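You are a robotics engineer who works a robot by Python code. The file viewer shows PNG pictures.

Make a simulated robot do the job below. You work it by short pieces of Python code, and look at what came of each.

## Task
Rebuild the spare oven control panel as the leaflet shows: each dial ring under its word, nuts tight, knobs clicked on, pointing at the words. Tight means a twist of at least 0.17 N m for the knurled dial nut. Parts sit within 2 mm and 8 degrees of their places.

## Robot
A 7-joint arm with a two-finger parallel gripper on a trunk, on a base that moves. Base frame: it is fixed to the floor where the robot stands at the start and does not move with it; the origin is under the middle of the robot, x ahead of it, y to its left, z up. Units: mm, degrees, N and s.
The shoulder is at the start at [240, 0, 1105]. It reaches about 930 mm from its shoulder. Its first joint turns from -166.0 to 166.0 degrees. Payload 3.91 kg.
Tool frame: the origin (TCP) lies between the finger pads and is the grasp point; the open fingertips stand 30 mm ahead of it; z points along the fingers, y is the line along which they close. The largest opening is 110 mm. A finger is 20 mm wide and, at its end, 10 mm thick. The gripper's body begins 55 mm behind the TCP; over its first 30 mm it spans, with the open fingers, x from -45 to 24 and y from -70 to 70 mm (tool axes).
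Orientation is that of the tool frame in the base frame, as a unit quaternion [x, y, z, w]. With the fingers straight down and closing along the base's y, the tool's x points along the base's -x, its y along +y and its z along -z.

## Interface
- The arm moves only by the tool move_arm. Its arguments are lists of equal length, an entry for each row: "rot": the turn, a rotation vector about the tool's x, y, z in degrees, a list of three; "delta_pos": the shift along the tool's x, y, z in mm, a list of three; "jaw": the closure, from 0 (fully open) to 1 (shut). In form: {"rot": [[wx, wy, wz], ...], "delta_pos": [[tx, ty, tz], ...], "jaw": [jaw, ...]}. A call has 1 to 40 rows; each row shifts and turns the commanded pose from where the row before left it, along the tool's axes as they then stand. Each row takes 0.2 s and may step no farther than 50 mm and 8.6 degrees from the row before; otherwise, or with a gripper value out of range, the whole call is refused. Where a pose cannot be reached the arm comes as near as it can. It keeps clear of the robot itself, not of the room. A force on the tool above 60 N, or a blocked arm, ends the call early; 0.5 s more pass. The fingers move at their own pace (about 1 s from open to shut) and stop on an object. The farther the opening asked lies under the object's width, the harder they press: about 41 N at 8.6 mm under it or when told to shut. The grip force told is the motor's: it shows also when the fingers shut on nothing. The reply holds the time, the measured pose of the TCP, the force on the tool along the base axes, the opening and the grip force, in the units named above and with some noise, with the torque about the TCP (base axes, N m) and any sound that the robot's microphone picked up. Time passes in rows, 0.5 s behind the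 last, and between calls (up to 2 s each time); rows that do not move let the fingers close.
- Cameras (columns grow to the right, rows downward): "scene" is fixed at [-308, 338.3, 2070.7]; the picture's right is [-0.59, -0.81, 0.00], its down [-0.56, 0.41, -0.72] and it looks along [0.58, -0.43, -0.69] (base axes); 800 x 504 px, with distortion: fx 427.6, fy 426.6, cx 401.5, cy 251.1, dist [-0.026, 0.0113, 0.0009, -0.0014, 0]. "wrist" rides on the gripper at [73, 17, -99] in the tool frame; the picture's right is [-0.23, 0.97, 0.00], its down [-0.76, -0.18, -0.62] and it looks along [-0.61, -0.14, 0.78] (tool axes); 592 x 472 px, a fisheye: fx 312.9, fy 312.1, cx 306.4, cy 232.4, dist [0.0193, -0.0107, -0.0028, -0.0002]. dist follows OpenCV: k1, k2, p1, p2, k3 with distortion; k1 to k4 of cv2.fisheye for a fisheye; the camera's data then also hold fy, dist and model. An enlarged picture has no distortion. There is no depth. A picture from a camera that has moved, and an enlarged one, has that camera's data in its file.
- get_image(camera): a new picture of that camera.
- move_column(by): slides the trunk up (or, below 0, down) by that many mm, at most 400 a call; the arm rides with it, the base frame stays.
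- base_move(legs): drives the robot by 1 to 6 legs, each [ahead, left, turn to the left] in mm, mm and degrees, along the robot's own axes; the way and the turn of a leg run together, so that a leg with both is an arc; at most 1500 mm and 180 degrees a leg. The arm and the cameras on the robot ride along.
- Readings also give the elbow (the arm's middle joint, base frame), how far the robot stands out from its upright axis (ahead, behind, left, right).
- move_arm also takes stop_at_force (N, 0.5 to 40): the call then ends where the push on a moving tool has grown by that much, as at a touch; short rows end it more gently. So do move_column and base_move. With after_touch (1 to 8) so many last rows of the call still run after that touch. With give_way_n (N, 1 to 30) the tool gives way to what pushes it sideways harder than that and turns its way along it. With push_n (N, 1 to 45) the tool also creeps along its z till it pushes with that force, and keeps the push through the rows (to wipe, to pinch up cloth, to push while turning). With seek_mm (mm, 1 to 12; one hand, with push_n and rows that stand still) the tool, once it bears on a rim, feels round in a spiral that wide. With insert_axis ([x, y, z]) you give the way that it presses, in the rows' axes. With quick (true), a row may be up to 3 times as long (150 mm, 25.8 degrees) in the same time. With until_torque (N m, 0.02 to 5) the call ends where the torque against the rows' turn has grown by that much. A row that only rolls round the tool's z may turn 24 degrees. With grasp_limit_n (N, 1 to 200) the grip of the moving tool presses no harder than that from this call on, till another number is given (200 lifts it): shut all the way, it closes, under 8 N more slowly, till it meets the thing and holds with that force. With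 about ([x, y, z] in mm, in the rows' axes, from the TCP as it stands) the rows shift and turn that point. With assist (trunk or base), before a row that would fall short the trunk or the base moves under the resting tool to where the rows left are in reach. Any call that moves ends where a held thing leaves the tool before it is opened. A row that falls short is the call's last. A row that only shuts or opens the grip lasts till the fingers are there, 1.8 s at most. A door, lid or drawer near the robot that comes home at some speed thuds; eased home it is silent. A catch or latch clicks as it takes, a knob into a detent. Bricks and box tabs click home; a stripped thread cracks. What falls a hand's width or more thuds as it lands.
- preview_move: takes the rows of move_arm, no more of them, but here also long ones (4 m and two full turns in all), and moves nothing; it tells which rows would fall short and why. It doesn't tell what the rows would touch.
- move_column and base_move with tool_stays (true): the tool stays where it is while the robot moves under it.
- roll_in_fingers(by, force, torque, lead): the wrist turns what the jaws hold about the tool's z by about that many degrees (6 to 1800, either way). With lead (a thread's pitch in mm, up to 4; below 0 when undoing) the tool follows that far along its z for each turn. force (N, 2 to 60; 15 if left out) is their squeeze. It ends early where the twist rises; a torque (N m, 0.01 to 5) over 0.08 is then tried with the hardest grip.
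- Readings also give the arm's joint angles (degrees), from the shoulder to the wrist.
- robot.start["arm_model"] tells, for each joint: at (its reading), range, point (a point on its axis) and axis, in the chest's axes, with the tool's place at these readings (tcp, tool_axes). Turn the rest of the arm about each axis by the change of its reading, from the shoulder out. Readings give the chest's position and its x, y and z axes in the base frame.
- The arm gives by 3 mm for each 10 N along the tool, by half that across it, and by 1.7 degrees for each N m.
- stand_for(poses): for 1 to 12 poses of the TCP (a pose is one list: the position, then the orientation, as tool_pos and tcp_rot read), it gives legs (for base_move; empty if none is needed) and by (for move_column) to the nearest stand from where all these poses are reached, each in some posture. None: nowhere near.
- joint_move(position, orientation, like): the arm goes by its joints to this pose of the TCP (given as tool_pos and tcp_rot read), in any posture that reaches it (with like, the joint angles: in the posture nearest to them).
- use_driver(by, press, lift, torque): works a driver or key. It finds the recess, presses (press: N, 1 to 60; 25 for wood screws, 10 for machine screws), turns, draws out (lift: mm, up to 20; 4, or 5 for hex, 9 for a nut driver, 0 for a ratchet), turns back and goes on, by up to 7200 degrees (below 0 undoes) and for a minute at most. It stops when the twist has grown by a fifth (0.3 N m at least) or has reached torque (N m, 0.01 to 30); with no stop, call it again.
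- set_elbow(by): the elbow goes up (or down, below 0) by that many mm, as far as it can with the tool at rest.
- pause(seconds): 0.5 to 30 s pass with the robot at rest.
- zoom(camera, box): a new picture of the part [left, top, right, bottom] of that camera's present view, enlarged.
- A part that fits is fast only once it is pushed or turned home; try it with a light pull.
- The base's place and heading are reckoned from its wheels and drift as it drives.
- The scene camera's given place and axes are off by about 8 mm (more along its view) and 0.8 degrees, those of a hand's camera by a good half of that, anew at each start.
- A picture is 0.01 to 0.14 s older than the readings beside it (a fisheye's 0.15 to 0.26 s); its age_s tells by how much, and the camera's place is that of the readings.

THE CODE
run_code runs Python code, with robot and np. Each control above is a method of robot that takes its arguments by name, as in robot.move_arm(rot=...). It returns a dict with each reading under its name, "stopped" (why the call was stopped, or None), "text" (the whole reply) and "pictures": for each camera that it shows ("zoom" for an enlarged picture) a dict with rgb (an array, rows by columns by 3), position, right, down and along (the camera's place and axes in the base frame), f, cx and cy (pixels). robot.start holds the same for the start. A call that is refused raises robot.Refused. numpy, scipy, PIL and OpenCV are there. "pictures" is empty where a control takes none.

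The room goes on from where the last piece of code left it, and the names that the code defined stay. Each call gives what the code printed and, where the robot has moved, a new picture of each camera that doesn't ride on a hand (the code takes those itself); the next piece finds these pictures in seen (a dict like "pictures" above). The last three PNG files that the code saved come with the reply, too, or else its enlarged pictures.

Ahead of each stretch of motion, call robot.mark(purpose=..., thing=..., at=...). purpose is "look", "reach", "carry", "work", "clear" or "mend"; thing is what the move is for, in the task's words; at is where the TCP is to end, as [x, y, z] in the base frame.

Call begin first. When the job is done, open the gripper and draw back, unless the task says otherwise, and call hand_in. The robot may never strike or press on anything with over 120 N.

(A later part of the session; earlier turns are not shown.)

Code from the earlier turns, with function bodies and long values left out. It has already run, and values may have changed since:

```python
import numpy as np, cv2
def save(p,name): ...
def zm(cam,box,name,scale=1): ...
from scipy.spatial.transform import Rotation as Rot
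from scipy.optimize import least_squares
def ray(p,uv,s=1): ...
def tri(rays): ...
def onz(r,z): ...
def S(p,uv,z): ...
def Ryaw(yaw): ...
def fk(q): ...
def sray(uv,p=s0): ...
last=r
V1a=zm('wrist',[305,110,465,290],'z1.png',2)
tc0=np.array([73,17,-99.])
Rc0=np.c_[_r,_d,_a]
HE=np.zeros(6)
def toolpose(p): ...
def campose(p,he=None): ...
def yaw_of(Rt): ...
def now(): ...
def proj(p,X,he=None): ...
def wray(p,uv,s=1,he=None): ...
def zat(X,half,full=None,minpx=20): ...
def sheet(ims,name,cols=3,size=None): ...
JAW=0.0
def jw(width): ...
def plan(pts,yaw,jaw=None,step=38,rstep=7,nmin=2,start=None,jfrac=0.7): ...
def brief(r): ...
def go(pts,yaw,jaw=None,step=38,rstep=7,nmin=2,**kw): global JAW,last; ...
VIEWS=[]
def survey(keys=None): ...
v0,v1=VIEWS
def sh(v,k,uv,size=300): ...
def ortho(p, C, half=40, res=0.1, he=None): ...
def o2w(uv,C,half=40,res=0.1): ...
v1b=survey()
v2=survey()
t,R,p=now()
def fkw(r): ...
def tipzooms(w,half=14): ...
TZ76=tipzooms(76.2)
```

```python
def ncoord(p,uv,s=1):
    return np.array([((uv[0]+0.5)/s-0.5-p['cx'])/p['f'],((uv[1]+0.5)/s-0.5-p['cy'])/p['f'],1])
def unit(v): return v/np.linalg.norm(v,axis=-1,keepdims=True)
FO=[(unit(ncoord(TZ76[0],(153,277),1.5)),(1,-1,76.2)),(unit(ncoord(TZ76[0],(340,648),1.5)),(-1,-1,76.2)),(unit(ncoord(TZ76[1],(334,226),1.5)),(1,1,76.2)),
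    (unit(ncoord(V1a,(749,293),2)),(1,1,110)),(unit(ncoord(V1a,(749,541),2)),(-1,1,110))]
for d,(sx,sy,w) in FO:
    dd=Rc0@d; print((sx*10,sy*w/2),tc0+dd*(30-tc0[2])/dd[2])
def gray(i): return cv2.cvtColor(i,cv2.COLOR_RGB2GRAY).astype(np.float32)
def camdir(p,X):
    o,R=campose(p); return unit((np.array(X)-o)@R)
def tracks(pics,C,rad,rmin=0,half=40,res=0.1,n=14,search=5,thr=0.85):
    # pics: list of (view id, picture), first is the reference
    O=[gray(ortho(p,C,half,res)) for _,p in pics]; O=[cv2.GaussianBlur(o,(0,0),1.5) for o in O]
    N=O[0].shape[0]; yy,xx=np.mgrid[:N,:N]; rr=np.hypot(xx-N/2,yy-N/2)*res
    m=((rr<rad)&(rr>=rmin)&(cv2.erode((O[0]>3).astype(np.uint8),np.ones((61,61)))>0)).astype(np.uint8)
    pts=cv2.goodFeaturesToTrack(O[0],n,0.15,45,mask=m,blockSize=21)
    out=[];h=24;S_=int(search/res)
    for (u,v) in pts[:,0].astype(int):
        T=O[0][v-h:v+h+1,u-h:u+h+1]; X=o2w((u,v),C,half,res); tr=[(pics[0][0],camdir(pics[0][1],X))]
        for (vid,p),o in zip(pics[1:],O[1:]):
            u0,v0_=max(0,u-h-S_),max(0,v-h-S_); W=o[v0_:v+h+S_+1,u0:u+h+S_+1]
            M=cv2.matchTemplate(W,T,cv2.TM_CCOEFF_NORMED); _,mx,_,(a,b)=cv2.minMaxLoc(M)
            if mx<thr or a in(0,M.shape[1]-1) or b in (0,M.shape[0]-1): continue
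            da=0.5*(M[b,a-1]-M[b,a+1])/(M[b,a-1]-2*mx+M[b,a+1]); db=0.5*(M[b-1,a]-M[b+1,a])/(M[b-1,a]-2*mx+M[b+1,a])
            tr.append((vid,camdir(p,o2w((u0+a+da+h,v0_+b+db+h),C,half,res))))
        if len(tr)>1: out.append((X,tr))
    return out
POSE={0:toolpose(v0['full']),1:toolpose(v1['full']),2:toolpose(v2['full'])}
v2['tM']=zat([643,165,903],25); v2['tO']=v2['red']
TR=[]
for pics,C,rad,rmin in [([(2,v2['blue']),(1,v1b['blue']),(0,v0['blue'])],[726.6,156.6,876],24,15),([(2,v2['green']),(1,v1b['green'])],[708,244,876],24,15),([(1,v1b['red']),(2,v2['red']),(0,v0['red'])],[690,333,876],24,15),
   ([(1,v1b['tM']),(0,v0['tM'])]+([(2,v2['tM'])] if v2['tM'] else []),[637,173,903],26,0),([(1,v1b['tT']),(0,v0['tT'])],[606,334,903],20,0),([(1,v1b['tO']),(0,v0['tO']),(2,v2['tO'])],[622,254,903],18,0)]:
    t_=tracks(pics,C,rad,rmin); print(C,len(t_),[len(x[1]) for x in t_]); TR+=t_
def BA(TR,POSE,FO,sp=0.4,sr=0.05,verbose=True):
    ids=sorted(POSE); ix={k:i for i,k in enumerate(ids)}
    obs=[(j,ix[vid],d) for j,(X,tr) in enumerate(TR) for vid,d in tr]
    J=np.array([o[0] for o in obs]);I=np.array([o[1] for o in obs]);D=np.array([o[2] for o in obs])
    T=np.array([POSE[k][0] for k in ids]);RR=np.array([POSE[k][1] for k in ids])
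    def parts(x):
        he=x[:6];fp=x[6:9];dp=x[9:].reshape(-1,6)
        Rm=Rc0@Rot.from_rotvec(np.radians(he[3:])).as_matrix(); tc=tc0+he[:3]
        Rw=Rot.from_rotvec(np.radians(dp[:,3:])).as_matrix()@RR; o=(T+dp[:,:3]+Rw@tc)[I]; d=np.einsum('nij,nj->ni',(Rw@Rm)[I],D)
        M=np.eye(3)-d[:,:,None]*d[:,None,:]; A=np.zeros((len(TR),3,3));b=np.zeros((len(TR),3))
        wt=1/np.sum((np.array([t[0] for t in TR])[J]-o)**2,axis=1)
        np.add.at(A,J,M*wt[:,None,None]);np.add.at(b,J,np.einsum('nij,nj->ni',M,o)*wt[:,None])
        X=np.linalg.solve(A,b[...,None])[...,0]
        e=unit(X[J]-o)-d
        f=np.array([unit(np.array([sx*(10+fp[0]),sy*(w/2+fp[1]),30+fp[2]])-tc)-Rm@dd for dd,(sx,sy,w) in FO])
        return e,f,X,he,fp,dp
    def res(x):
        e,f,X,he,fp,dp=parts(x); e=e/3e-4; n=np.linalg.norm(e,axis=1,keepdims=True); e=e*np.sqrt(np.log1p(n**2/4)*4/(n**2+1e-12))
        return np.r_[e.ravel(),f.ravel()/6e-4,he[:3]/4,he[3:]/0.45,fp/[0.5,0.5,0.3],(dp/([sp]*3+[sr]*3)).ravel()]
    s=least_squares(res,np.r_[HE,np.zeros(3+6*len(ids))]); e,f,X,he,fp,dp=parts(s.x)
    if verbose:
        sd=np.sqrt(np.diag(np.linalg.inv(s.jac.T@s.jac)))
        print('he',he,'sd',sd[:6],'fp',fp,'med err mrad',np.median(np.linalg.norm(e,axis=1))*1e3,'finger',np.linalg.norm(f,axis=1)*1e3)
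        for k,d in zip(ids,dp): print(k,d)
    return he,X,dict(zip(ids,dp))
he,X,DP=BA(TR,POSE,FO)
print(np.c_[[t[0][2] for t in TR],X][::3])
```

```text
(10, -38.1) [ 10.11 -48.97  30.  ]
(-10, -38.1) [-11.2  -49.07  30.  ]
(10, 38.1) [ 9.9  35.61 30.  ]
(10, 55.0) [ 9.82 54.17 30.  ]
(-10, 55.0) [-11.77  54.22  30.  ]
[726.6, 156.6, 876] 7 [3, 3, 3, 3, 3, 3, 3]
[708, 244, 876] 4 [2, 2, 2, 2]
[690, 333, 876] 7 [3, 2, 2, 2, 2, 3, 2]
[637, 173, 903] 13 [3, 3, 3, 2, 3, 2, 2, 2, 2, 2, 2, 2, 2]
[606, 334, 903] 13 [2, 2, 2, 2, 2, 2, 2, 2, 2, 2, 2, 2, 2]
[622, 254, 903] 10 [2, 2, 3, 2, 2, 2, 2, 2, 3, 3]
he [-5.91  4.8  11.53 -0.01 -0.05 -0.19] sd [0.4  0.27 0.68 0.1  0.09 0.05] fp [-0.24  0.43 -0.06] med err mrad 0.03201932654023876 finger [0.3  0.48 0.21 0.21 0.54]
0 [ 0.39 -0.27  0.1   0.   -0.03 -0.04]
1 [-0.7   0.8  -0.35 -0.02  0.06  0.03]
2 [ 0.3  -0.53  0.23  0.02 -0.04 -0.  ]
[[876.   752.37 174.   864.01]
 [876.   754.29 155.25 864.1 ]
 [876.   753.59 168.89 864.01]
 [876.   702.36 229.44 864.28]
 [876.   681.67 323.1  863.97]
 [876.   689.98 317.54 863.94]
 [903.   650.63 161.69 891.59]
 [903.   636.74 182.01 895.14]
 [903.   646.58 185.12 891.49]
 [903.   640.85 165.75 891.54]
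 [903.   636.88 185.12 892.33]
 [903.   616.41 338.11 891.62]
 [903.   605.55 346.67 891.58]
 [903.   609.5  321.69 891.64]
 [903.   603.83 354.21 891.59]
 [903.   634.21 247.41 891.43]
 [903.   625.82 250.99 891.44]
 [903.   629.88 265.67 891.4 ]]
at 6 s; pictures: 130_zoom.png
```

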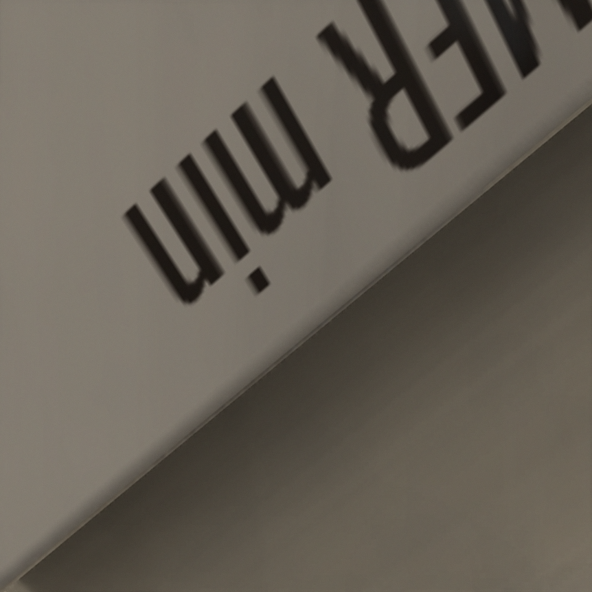

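```python
HE=he.copy()
from scipy.ndimage import map_coordinates, gaussian_filter1d
def sample(p,X):
    uv=proj(p,X.reshape(-1,3)); im=p['rgb'].astype(np.float32)
    return np.stack([map_coordinates(im[...,c],[uv[:,1],uv[:,0]],order=1,cval=np.nan) for c in range(3)],-1).reshape(X.shape)
def circ(p,C,r,dr=2.0,feat=lambda c:c.max(-1),sign=1,arc=None,it=3,fixr=False):
    C=np.array(C,float); r0=r
    for k in range(it):
        a=np.radians(np.linspace(*(arc or (0,358)),180)); rs=np.linspace(r-dr,r+dr,101)
        X=C+np.stack([np.outer(np.cos(a),rs),np.outer(np.sin(a),rs),np.zeros((len(a),len(rs)))],-1)
        g=gaussian_filter1d(feat(sample(p,X)),2.5,axis=1,order=1,mode='nearest'); g=np.abs(g) if sign==0 else g*sign
        ok=~np.isnan(g).any(1); g=g[ok];X=X[ok]; i=g.argmax(1); E=X[np.arange(len(i)),i,:2]; st=g.max(1); E=E[st>0.25*np.median(st)]
        f=lambda x:np.hypot(*(E-x[:2]).T)-(r0 if fixr else x[2])
        s=least_squares(f,[C[0],C[1],r],loss='soft_l1',f_scale=0.2); s=least_squares(f,s.x,loss='cauchy',f_scale=0.05)
        C[:2]=s.x[:2]; r=r0 if fixr else s.x[2]; dr=max(0.5,dr/2)
    return C,r,float(np.mean(np.abs(s.fun)<0.12))
def rescale(p,C,r,rtrue):
    o=campose(p)[0]; return o+(C-o)*rtrue/r
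def intool(p,X):
    t,R=toolpose(p); return (np.array(X)-t)@R
for vid,p in ((0,v0['blue']),(1,v1b['blue']),(2,v2['blue'])):
    C,r,q=circ(p,[733,162,864.05-DP[vid][2]],27,2.5,feat=lambda c:c[...,2]-c[...,0]); print(C,r,q,C+DP[vid][:3],intool(p,C))
Cb=C
sheet([ortho(v2['blue'],Cb,45,0.1)],'z1.png')
```

```text
[731.03 162.39 863.95] 26.96776058320621 0.8888888888888888 [731.42 162.12 864.05] [-263.01  107.41  312.47]
[732.72 161.13 864.4 ] 27.045998980469854 0.9944444444444445 [732.02 161.93 864.05] [-103.35    6.79  165.46]
[731.38 162.45 863.82] 27.059689562063607 0.9888888888888889 [731.68 161.92 864.05] [-10.17   5.26  78.8 ]
at 6 s; pictures: z1.png
```

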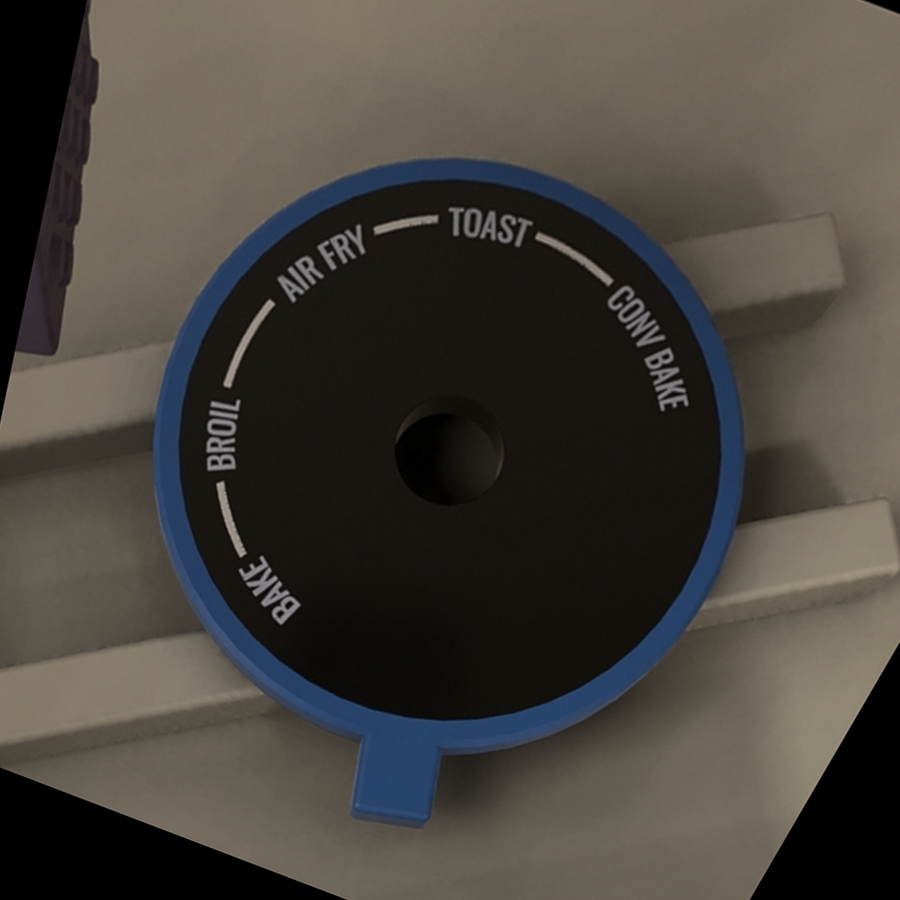

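```python
RF=27.03
FEAT={'blue':lambda c:c[...,2]-c[...,0],'red':lambda c:c[...,0]-c[...,2],'green':lambda c:c[...,1]-c[...,0],'yellow':lambda c:c[...,0]-c[...,2]}
def ring_meas(name,guess,half=44,p=None,dr=3):
    p=p or zat(guess,half)
    C,r,q=circ(p,guess,RF,dr,feat=FEAT[name]); C=rescale(p,C,r,RF)
    C,r,q=circ(p,C,RF,1,feat=FEAT[name]); C=rescale(p,C,r,RF)
    # tab direction
    a=np.radians(np.arange(0,360,0.1)); rs=np.linspace(32,35,7)
    X=C+np.stack([np.outer(np.cos(a),rs),np.outer(np.sin(a),rs),np.zeros((len(a),len(rs)))],-1)
    c=sample(p,X); sat=np.nan_to_num((FEAT[name](c)/(c.sum(-1)+30)).mean(1)); sat=gaussian_filter1d(sat,2,mode='wrap')
    i=gaussian_filter1d(sat,40,mode='wrap').argmax(); th=(sat[i]+np.median(sat))/2; s=np.roll(sat,1800-i)
    lo=1800-np.argmax(s[1800::-1]<th); hi=1800+np.argmax(s[1800:]<th)
    tab=((lo+hi)/2-1800+i)*0.1
    print(name,'C',C,'q',round(q,2),'tool',intool(p,C),'tab %.2f (w %.1f) rel %.2f'%(tab,(hi-lo)*0.1,(tab-yaw_of(toolpose(p)[1]))%360))
    return C,tab,p
r=go([[731.5,162.3,925],[731.5,162.3,899]],-8.8,step=20)
Cb,tab,p=ring_meas('blue',Cb)
v3=survey(['blue','green','red','nC','nD','k2','k4']); save(v3['full'],'w.png'); sheet([ortho(p,Cb,45,0.1)],'z1.png')
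```

```text
stop: None | cam-tool [731.75 162.23 899.12] yaw -8.66 tilt [-0.26  0.13] | read [732.8, 161.2, 897.9] F [0.2, 0.0, -0.5] T [0.02, 0.04, -0.02] w 76.2 0.0 q [64.1, 98.2, -96.6, 104.5, -83.5, 81.7, -120.4]
    joints allow a turn about the tool's z of : [300.0, -50.0]
blue C [730.75 163.04 861.23] q 0.94 tool [ 0.93  0.59 37.89] tab 170.45 (w 13.9) rel 179.11
at 7 s; pictures: scene, w.png, z1.png
```

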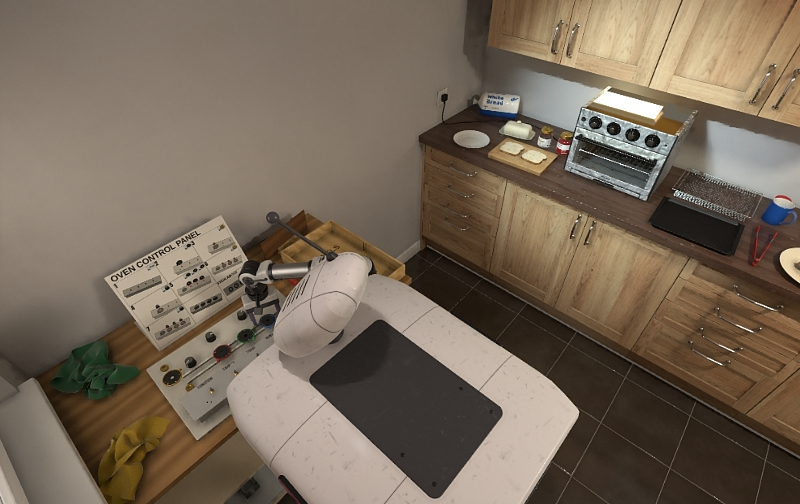

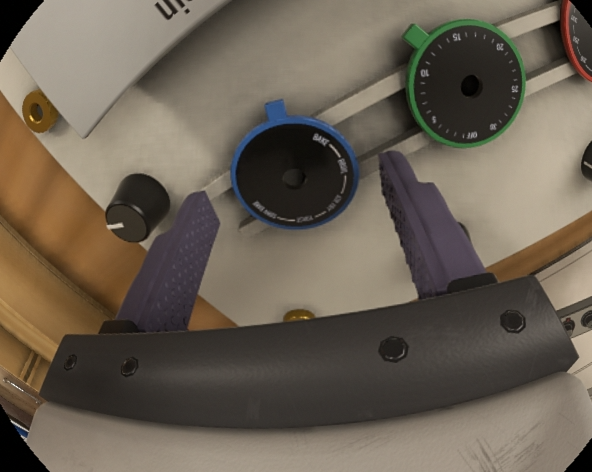

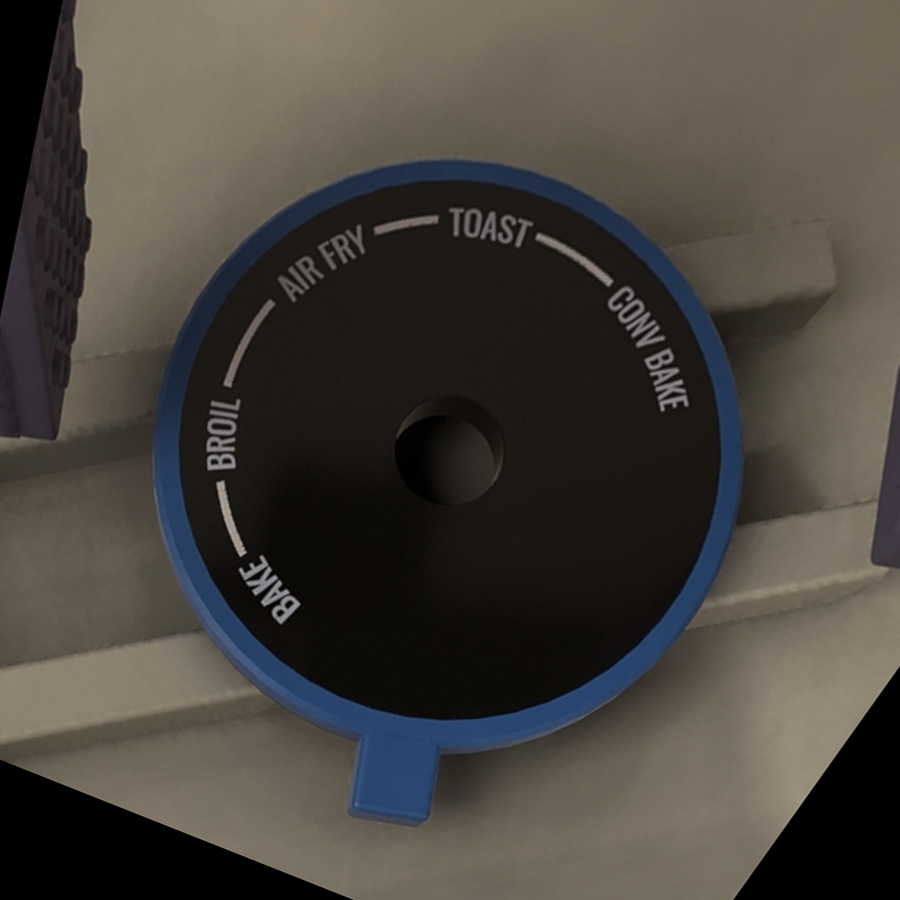

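```python
print(p['age_s'])
Cb2,tab,p2=ring_meas('blue',Cb); print(p2['age_s'],toolpose(p2)[0])
_=ring_meas('blue',[732,162,864],p=v2['blue'])
_=ring_meas('blue',[732,162,864],p=v1b['blue'])
_=ring_meas('blue',[732,162,864],p=v1['blue'])
_=ring_meas('green',[713,249,864],p=v2['green'])
_=ring_meas('green',[713,249,862],p=v3['green'])
print(fkw(last), last['chest position'],last['clock'])
```

```text
0.199
blue C [730.73 163.07 861.27] q 0.96 tool [ 0.95  0.62 37.85] tab 170.55 (w 13.9) rel 179.21
0.199 [731.75 162.23 899.12]
blue C [731.3  162.48 863.99] q 0.98 tool [-10.08   5.28  78.63] tab 170.75 (w 13.7) rel 178.63
blue C [732.62 161.14 864.54] q 0.99 tool [-103.25    6.8   165.32] tab 171.05 (w 13.7) rel 168.22
blue C [732.4  161.19 865.06] q 1.0 tool [-103.04    6.86  164.8 ] tab 171.05 (w 13.7) rel 168.22
green C [714.23 250.7  863.5 ] q 0.96 tool [18.91 90.32 79.27] tab 216.20 (w 13.6) rel 224.08
green C [713.72 251.54 860.88] q 0.66 tool [31.08 85.52 38.52] tab 216.50 (w 13.6) rel 225.16
(array([732.17, 160.93, 897.76]), np.float64(-8.648152106713521)) [138.3, 148.0, 1104.1] 6.6
at 7 s; pictures: 144_zoom.png
```

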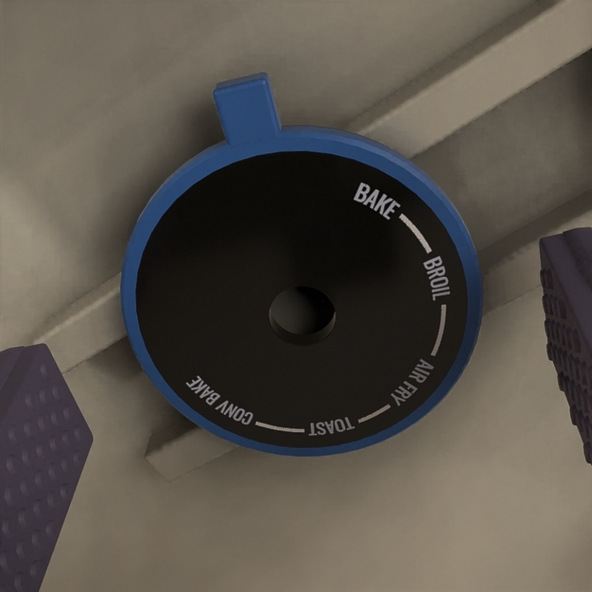

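```python
last=robot.pause(seconds=0.5); brief(last); print(fkw(last),last['clock'])
Cb2,tab,p2=ring_meas('blue',Cb); print(p2['age_s'],toolpose(p2)[0])
v3=survey(['blue','green','red','nC','nD','k2','k4'])
_=ring_meas('green',[713,249,862],p=v3['green'])
save(v3['full'],'w.png')
```

```text
stop: None | cam-tool [731.81 162.17 899.62] yaw -8.64 tilt [-0.18  0.14] | read [732.7, 161.1, 898.4] F [0.1, -0.2, -0.1] T [0.01, -0.02, -0.03] w 76.2 0.0 q [64.1, 98.2, -96.5, 104.5, -83.5, 81.7, -120.4]
    mean force : [0.1, 0.23, 0.13]
(array([732.49, 161.33, 898.49]), np.float64(-8.628108712435507)) 7.1
blue C [731.11 163.13 864.54] q 0.94 tool [ 0.72  0.78 35.08] tab 170.60 (w 13.8) rel 179.24
0.208 [731.81 162.17 899.62]
green C [713.88 251.48 864.28] q 0.66 tool [31.02 85.54 35.61] tab 216.50 (w 13.6) rel 225.14
at 7 s; pictures: scene, w.png
```

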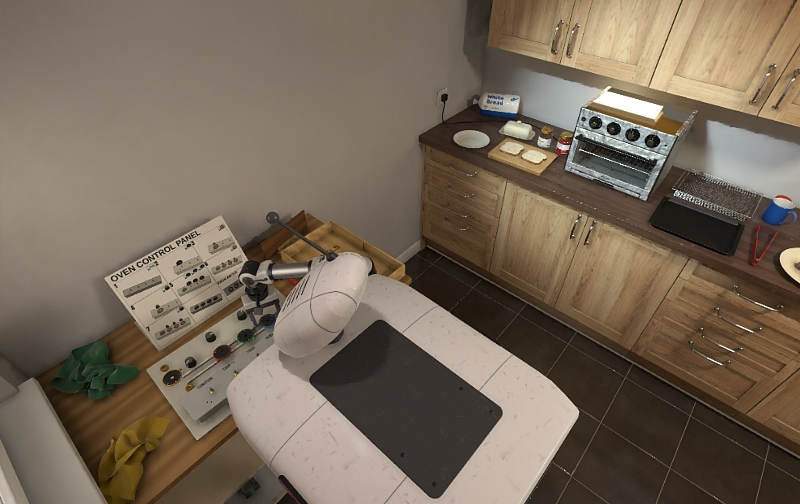

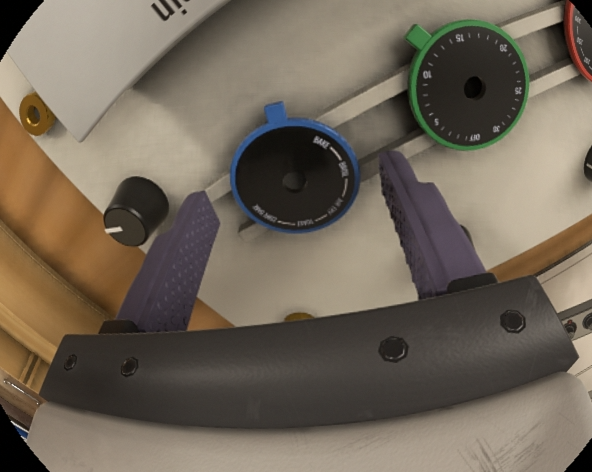

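```python
ims=[];CC=[]
for p in (v0['blue'],v1b['blue'],v2['blue'],v3['blue']):
    C,_,_=ring_meas('blue',[731.5,162.3,864],p=p); CC.append((p,C)); ims.append(np.clip(ortho(p,C,50,0.125)*1.6,0,255).astype(np.uint8))
sheet(ims,'z1.png',2)
```

```text
blue C [731.76 162.75 863.  ] q 0.83 tool [-263.79  107.62  313.42] tab 172.75 (w 16.1) rel 161.26
blue C [732.62 161.14 864.55] q 0.99 tool [-103.25    6.8   165.31] tab 171.05 (w 13.7) rel 168.22
blue C [731.3  162.48 863.99] q 0.99 tool [-10.09   5.28  78.63] tab 170.75 (w 13.7) rel 178.63
blue C [731.12 163.14 864.59] q 0.97 tool [ 0.71  0.79 35.04] tab 170.65 (w 13.9) rel 179.29
at 7 s; pictures: z1.png
```

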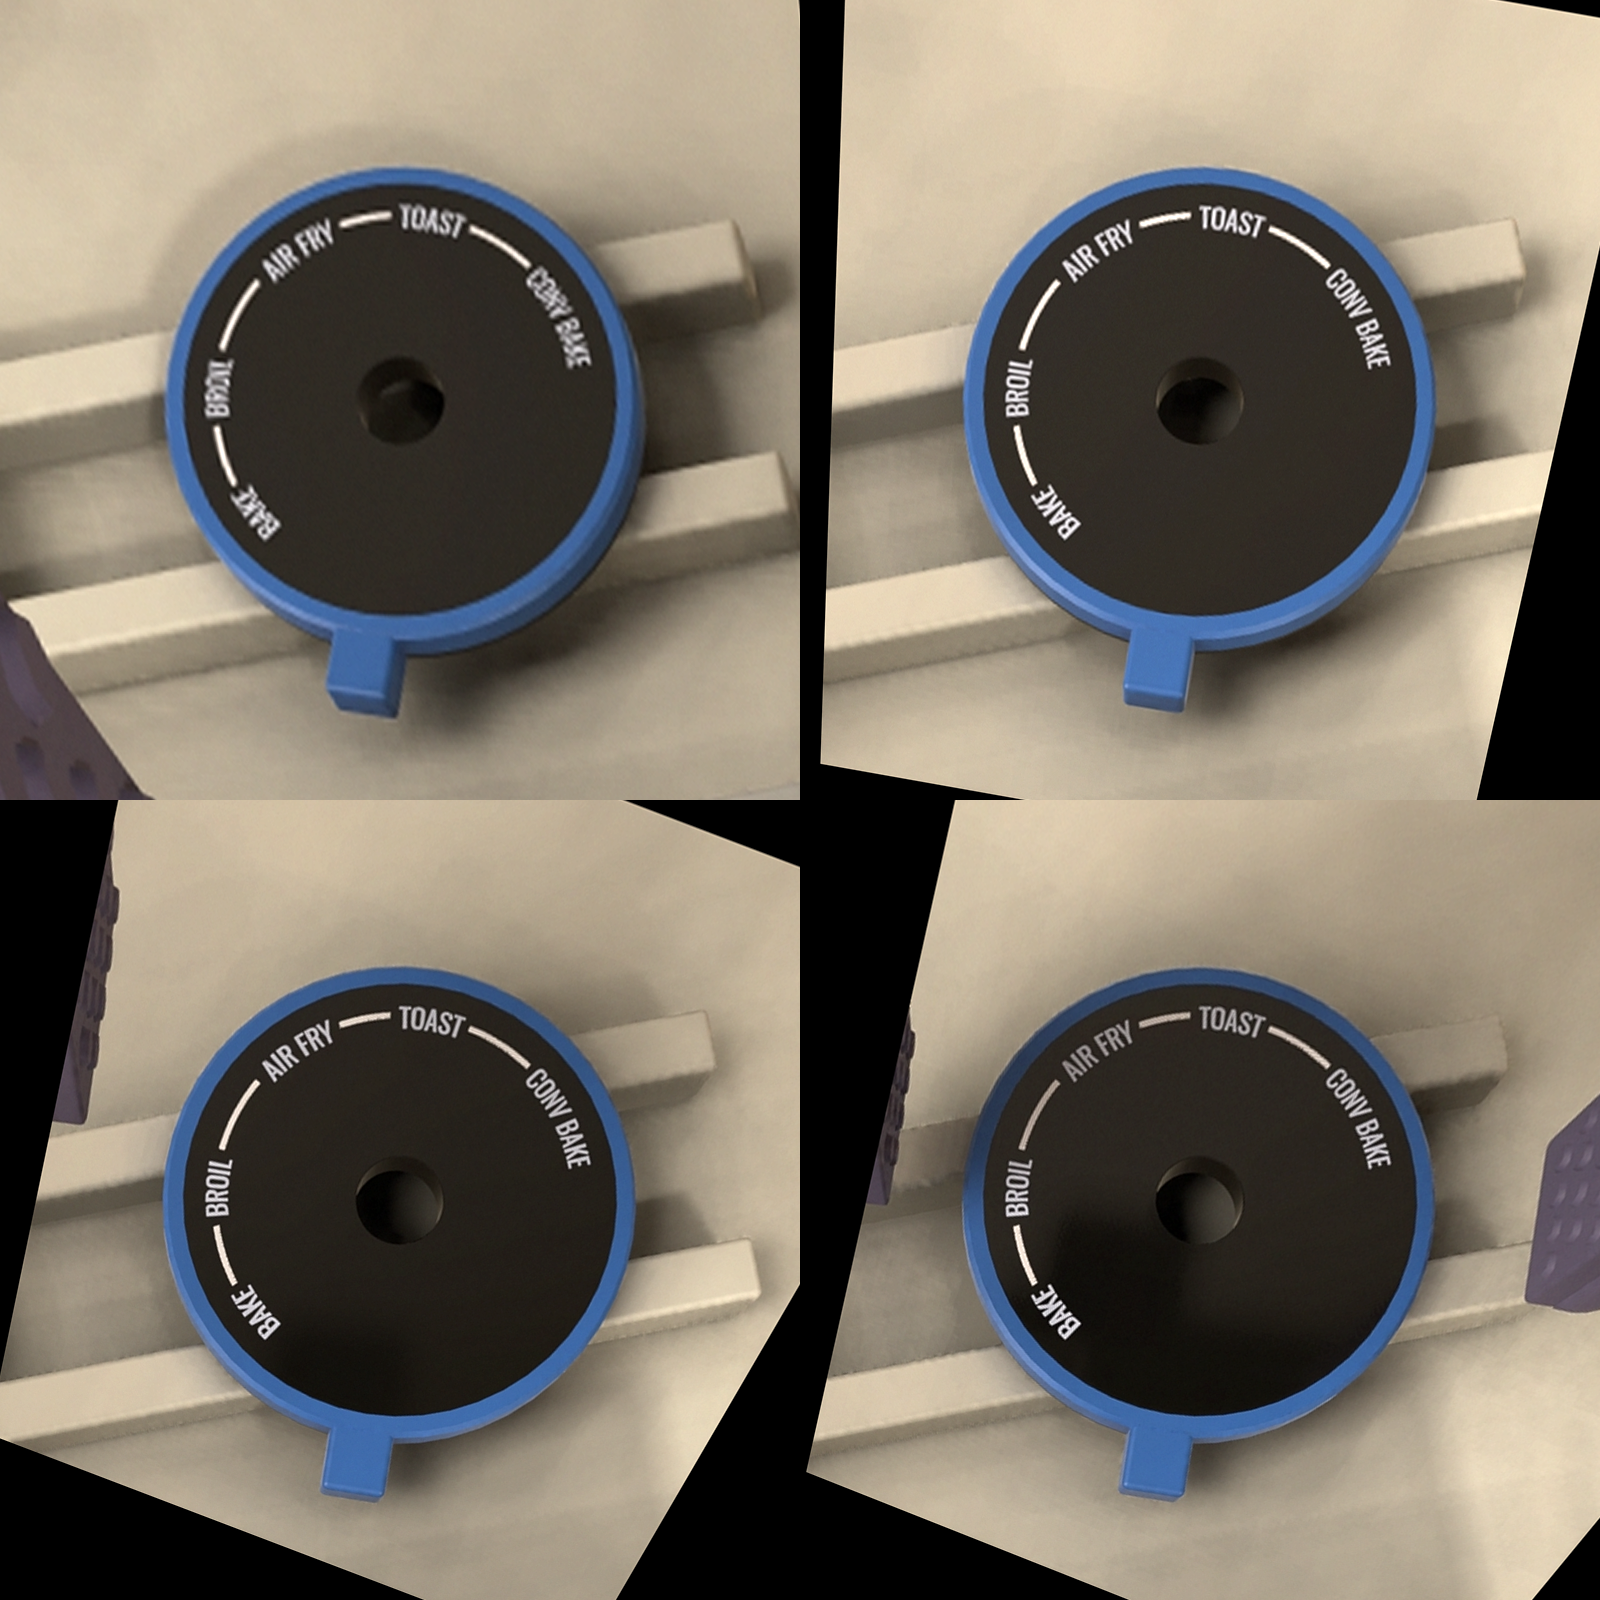

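```python
def rel_tri(uvs):
    rays=[]
    for (p,C),uv in zip(CC,uvs):
        if uv is None: continue
        X=o2w((uv[0]%800,uv[1]%800),C,50,0.125)-C; o=campose(p)[0]-C; rays.append((o,unit(X-o)))
    return tri(rays)
print('rail top',rel_tri([(735,220),(1515,219),(705,1011),(1497,1016)]))
print('rail foot',rel_tri([(761,316),(1519,306),(702,1096),(1487,1104)]))
print('tab top',rel_tri([(327,692),(1124,691),(323,1491),(1122,1491)]))
print('tab foot',rel_tri([(397,717),(1183,713),(382,1502),(1178,1502)]))
```

```text
rail top (array([ 26.98, -40.43,  -5.72]), [0.13, 0.07, 0.05, 0.09])
rail foot (array([ 19.06, -42.11, -11.07]), [0.23, 0.57, 0.29, 0.39])
tab top (array([-36.19,   9.46,  -0.69]), [0.15, 0.11, 0.09, 0.15])
tab foot (array([-37.03,   1.8 ,  -3.95]), [0.01, 0.2, 0.2, 0.0])
at 7 s; pictures: none, as the robot has not moved
```

```python
def addrows(rows,n,jaw=None):
    for i in range(n):
        rows['rot'].append([0,0,0]);rows['delta_pos'].append([0,0,0]);rows['jaw'].append(jaw if jaw is not None else (rows['jaw'][-1] if rows['jaw'] else JAW))
    return rows
def run(rows,check=True,**kw):
    global JAW,last
    if check:
        pv=robot.preview_move(**rows)['text']
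        if 'every row is in reach' not in pv: raise RuntimeError(pv)
    last=robot.move_arm(**rows,**kw); JAW=rows['jaw'][-1]; brief(last); return last
def go(pts,yaw,jaw=None,step=38,rstep=7,nmin=2,settle=2,**kw):
    return run(addrows(plan(pts,yaw,jaw,step,rstep,nmin),settle),**kw)
def empty(): return dict(rot=[],delta_pos=[],jaw=[])
def cat(*rs): return {k:sum((r[k] for r in rs),[]) for k in ('rot','delta_pos','jaw')}
tgt=CC[3][1]+[0,0,25.8]
robot.mark(purpose='reach',thing='blue FUNCTION dial ring',at=[float(x) for x in tgt])
rows=addrows(addrows(plan([tgt],-9,nmin=3),1),1,1.0)
r=run(rows,grasp_limit_n=20)
Cb2,tab,p2=ring_meas('blue',CC[3][1]); save(p2,'z1.png')
TZ58=tipzooms(58); sheet(TZ58,'z2.png',2,888)
```

```text
stop: None | cam-tool [731.61 162.62 892.21] yaw -9.09 tilt [0.12 0.08] | read [732.5, 161.9, 891.5] F [0.3, 0.6, -0.8] T [-0.03, 0.0, 0.01] w 56.2 18.3 q [64.1, 97.8, -97.2, 104.8, -84.3, 81.0, -119.5]
    mean force : [0.06, 0.17, -0.02]
    joints allow a turn about the tool's z of : [300.0, -50.0]
blue C [731.46 162.54 864.22] q 0.95 tool [ 0.19 -0.15 27.98] tab 170.55 (w 13.9) rel 179.64
at 10 s; pictures: scene, z1.png, z2.png
```

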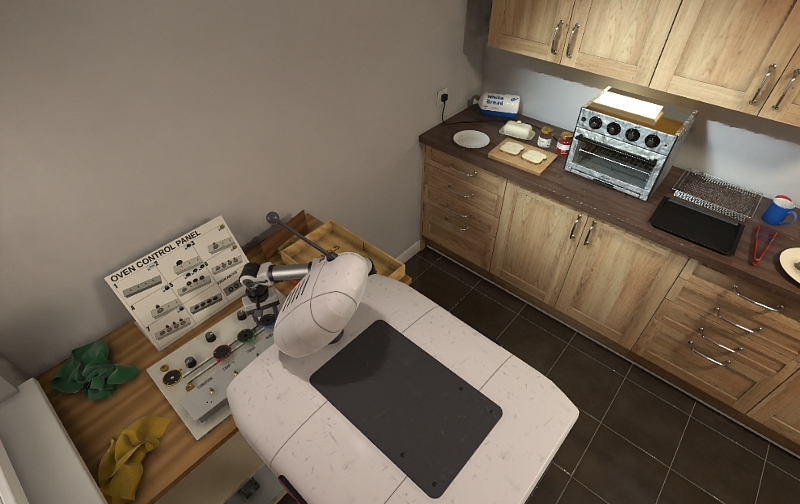

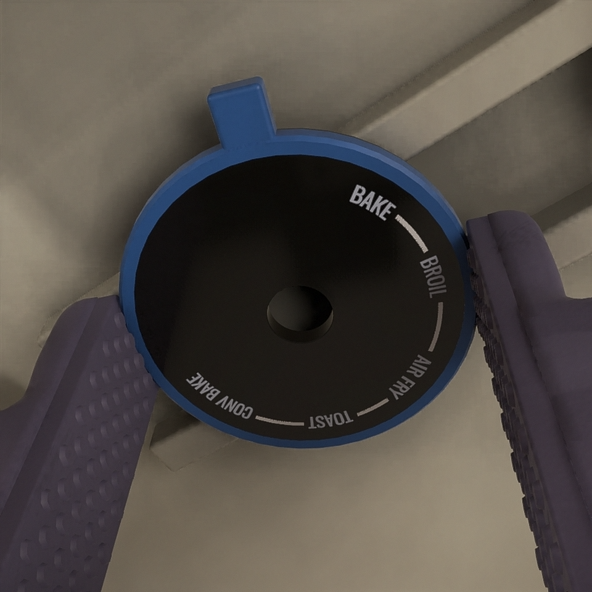

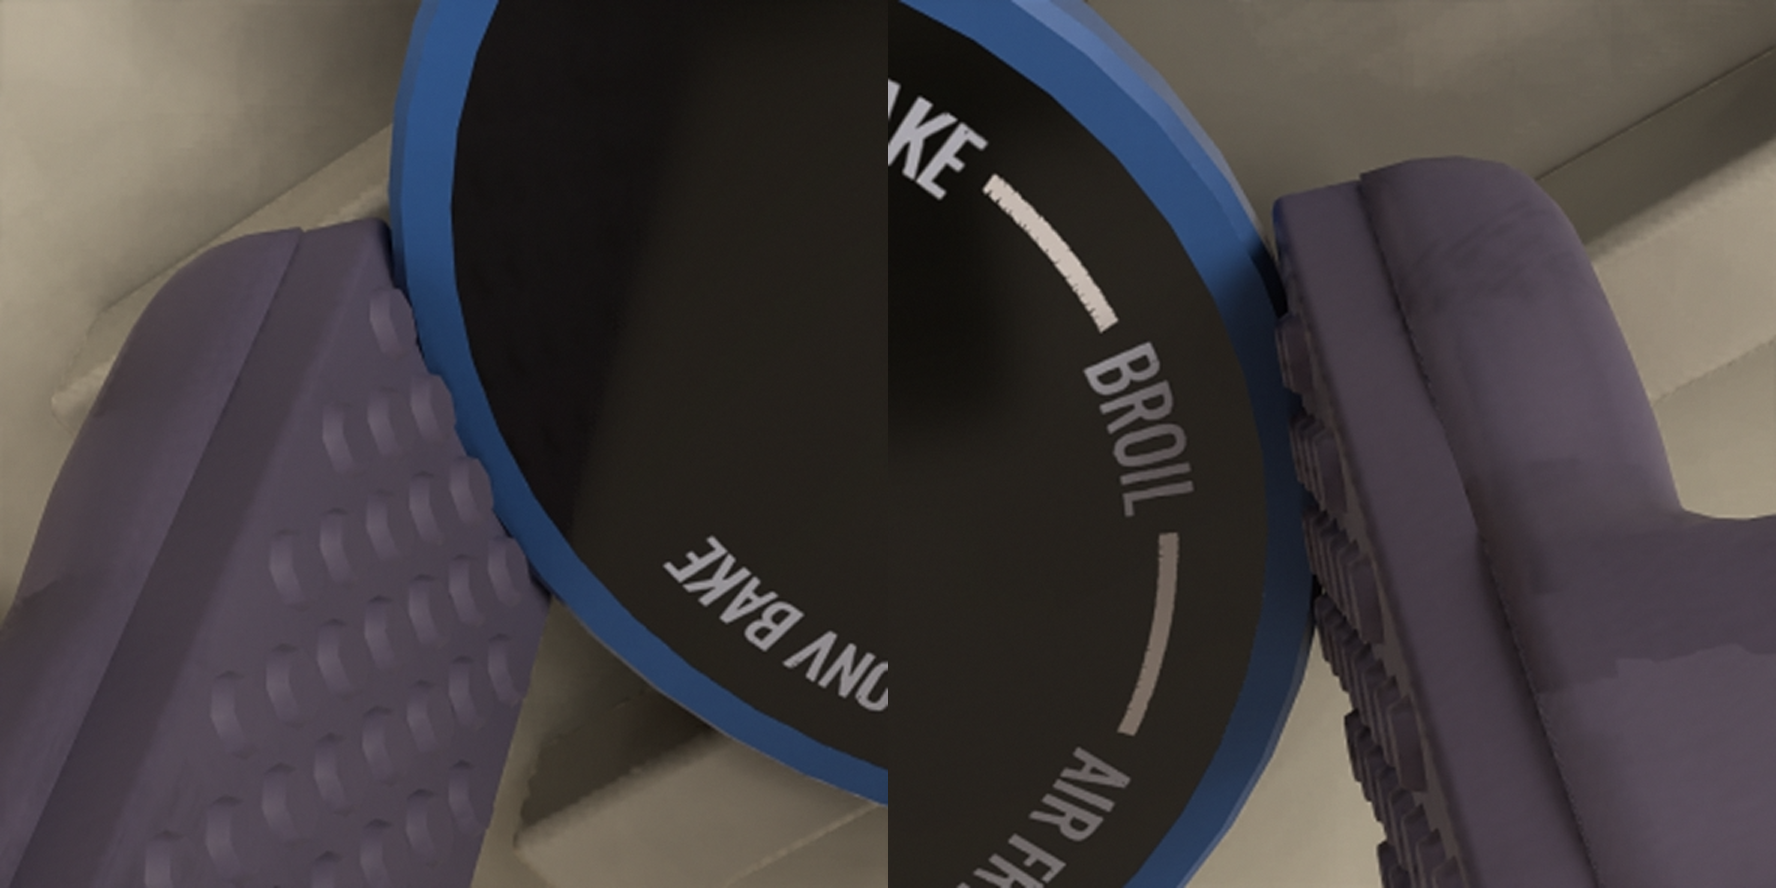

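```python
def sync():
    global CMD
    t,R,_=now(); CMD=(t,R)
sync()
def endpose(rows,start):
    t,R=start[0].copy(),start[1].copy()
    for w,d in zip(rows['rot'],rows['delta_pos']):
        t=t+R@np.array(d); R=R@Rot.from_rotvec(np.radians(w)).as_matrix()
    return t,R
def run(rows,check=True,**kw):
    global JAW,last,CMD
    if check:
        pv=robot.preview_move(**rows)['text']
        if 'every row is in reach' not in pv: raise RuntimeError(pv)
    last=robot.move_arm(**rows,**kw); JAW=rows['jaw'][-1]; brief(last)
    CMD=endpose(rows,CMD); print('   clock',last['clock'],'cmd',CMD[0],'act-cmd',now()[0]-CMD[0])
    if last['stopped']: sync()
    return last
def go(pts,yaw,jaw=None,step=38,rstep=7,nmin=2,settle=2,**kw):
    return run(addrows(plan(pts,yaw,jaw,step,rstep,nmin,start=CMD),settle),**kw)
def mark(pu,th,at): robot.mark(purpose=pu,thing=th,at=[float(x) for x in at])
tgt=CMD[0]+[-0.15,0,-2.6]
mark('mend','blue FUNCTION dial ring',tgt)
rows=cat(addrows(empty(),1,jw(64)),addrows(plan([tgt],-9.1,jw(64),start=CMD),1,1.0))
r=run(rows)
Cb2,tab,p2=ring_meas('blue',Cb2); save(p2,'z1.png')
```

```text
stop: None | cam-tool [731.01 162.91 890.33] yaw -9.11 tilt [ 0.01 -0.02] | read [732.8, 163.1, 890.9] F [0.0, -0.1, 4.2] T [0.01, 0.08, 0.0] w 56.4 19.7 q [63.9, 97.6, -97.4, 104.7, -84.5, 80.9, -119.5]
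    joints allow a turn about the tool's z of : [300.0, -50.0]
   clock 11.8 cmd [731.46 162.62 889.61] act-cmd [-0.45  0.29  0.72]
blue C [731.39 162.75 864.16] q 0.95 tool [-0.4  -0.09 26.17] tab 170.45 (w 13.9) rel 179.56
at 12 s; pictures: scene, z1.png
```

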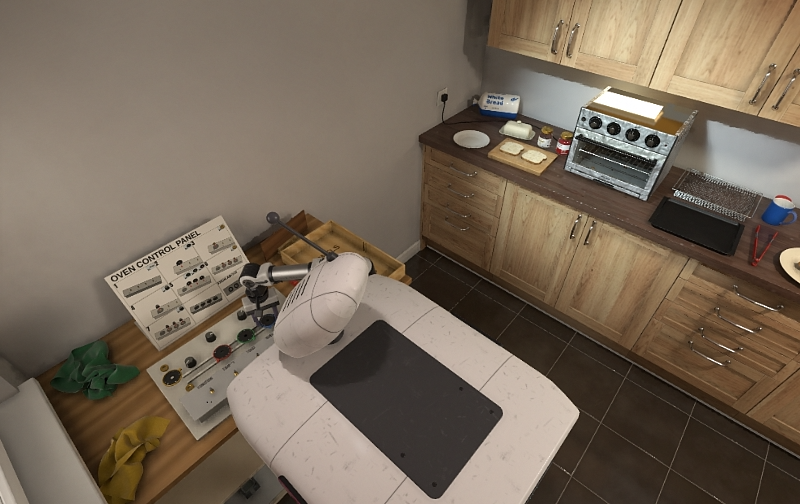

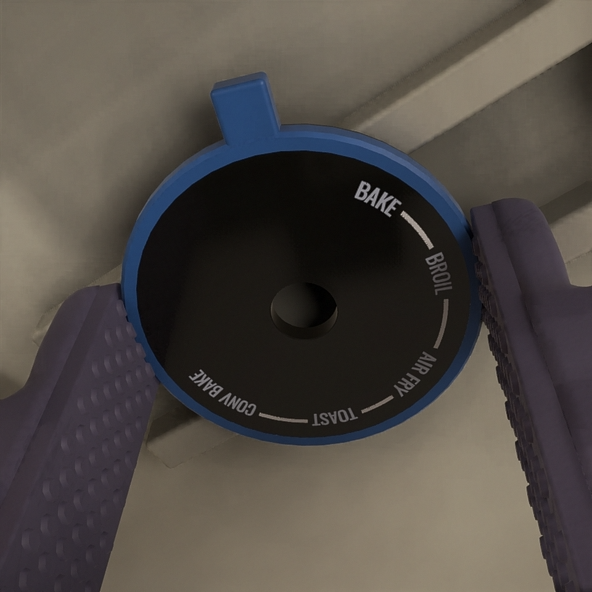

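```python
ZP=891.6
def shaft_rough():
    out={}
    for k,(key,uv) in {'F':('tF',(220,123)),'T':('tT',(500,129)),'O':('tO',(771,133))}.items(): out[k]=onz(sh(v0,key,uv),916)
    out['Otri']=tri([sh(v0,'sO',(444,561)),sh(v1,'sO',(1044,225))])[0]
    out['M']=onz(sh(v1,'sM',(1343,245)),916)
    for k,(key,uv) in {'b1':('sF',(1360,142)),'b2':('sF',(1373,158)),'r1':('sT',(119,443)),'r2':('sT',(154,445)),'y1':('sO',(378,456)),'y2':('sO',(418,438)),'g1':('sM',(660,467)),'g2':('sM',(686,438))}.items(): out[k]=onz(sh(v0,key,uv),893.6)
    return out
SR=shaft_rough()
for k,x in SR.items(): print(k,x)
for s,c in zip('FTOM','bryg'):
    d=(SR[c+'1']+SR[c+'2'])/2-SR[s]; print(s,np.degrees(np.arctan2(d[1],d[0]))%360,np.hypot(*d[:2]))
tgt=np.r_[SR['F'][:2]+[27,-24],966]
mark('carry','blue FUNCTION dial ring',np.r_[SR['F'][:2],923])
c=CMD[0]
r=go([c+[0,0,90],c+[-20,30,110],tgt+[40,-45,15],tgt],-37,step=36,settle=3)
t,R,full=now(); save(full,'w.png')
Cr,tab,p2=ring_meas('blue',t+R@[0,0,26.2])
pF1=zat(SR['F']+[-10,8,-18],28); pF1s=zat(SR['F']-[0,0,10],12); sheet([pF1,pF1s],'z1.png',2,888)
```

```text
F [551.81 409.21 916.  ]
T [567.31 329.95 916.  ]
O [582.63 249.93 916.  ]
Otri [584.19 250.65 913.79]
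M [600.61 168.79 916.  ]
b1 [520.57 423.03 893.6 ]
b2 [527.13 433.12 893.6 ]
r1 [533.3  326.02 893.6 ]
r2 [534.27 338.31 893.6 ]
y1 [555.69 229.63 893.6 ]
y2 [550.15 240.56 893.6 ]
g1 [585.11 138.51 893.6 ]
g2 [574.95 145.43 893.6 ]
F 146.0068365658858 33.730794334668005
T 176.21739042087697 33.60062439949077
O 206.53614295097202 33.207966030513596
M 232.48623732558798 33.803478427592516
stop: None | cam-tool [580.7  385.8  967.68] yaw -36.72 tilt [ 0.2  -0.01] | read [580.2, 386.4, 967.9] F [0.1, 0.7, -0.1] T [-0.01, 0.01, -0.02] w 56.4 18.9 q [41.5, 107.5, -88.6, 121.8, -74.4, 82.1, -52.3]
    mean force : [-0.2, 0.66, -0.48]
    joints allow a turn about the tool's z of : [230.0, -120.0]
   clock 14.7 cmd [578.81 385.21 966.  ] act-cmd [1.88 0.59 1.68]
blue C [581.05 385.51 941.54] q 0.96 tool [-0.38 -0.07 26.14] tab 142.70 (w 14.0) rel 179.42
at 15 s; pictures: scene, w.png, z1.png
```

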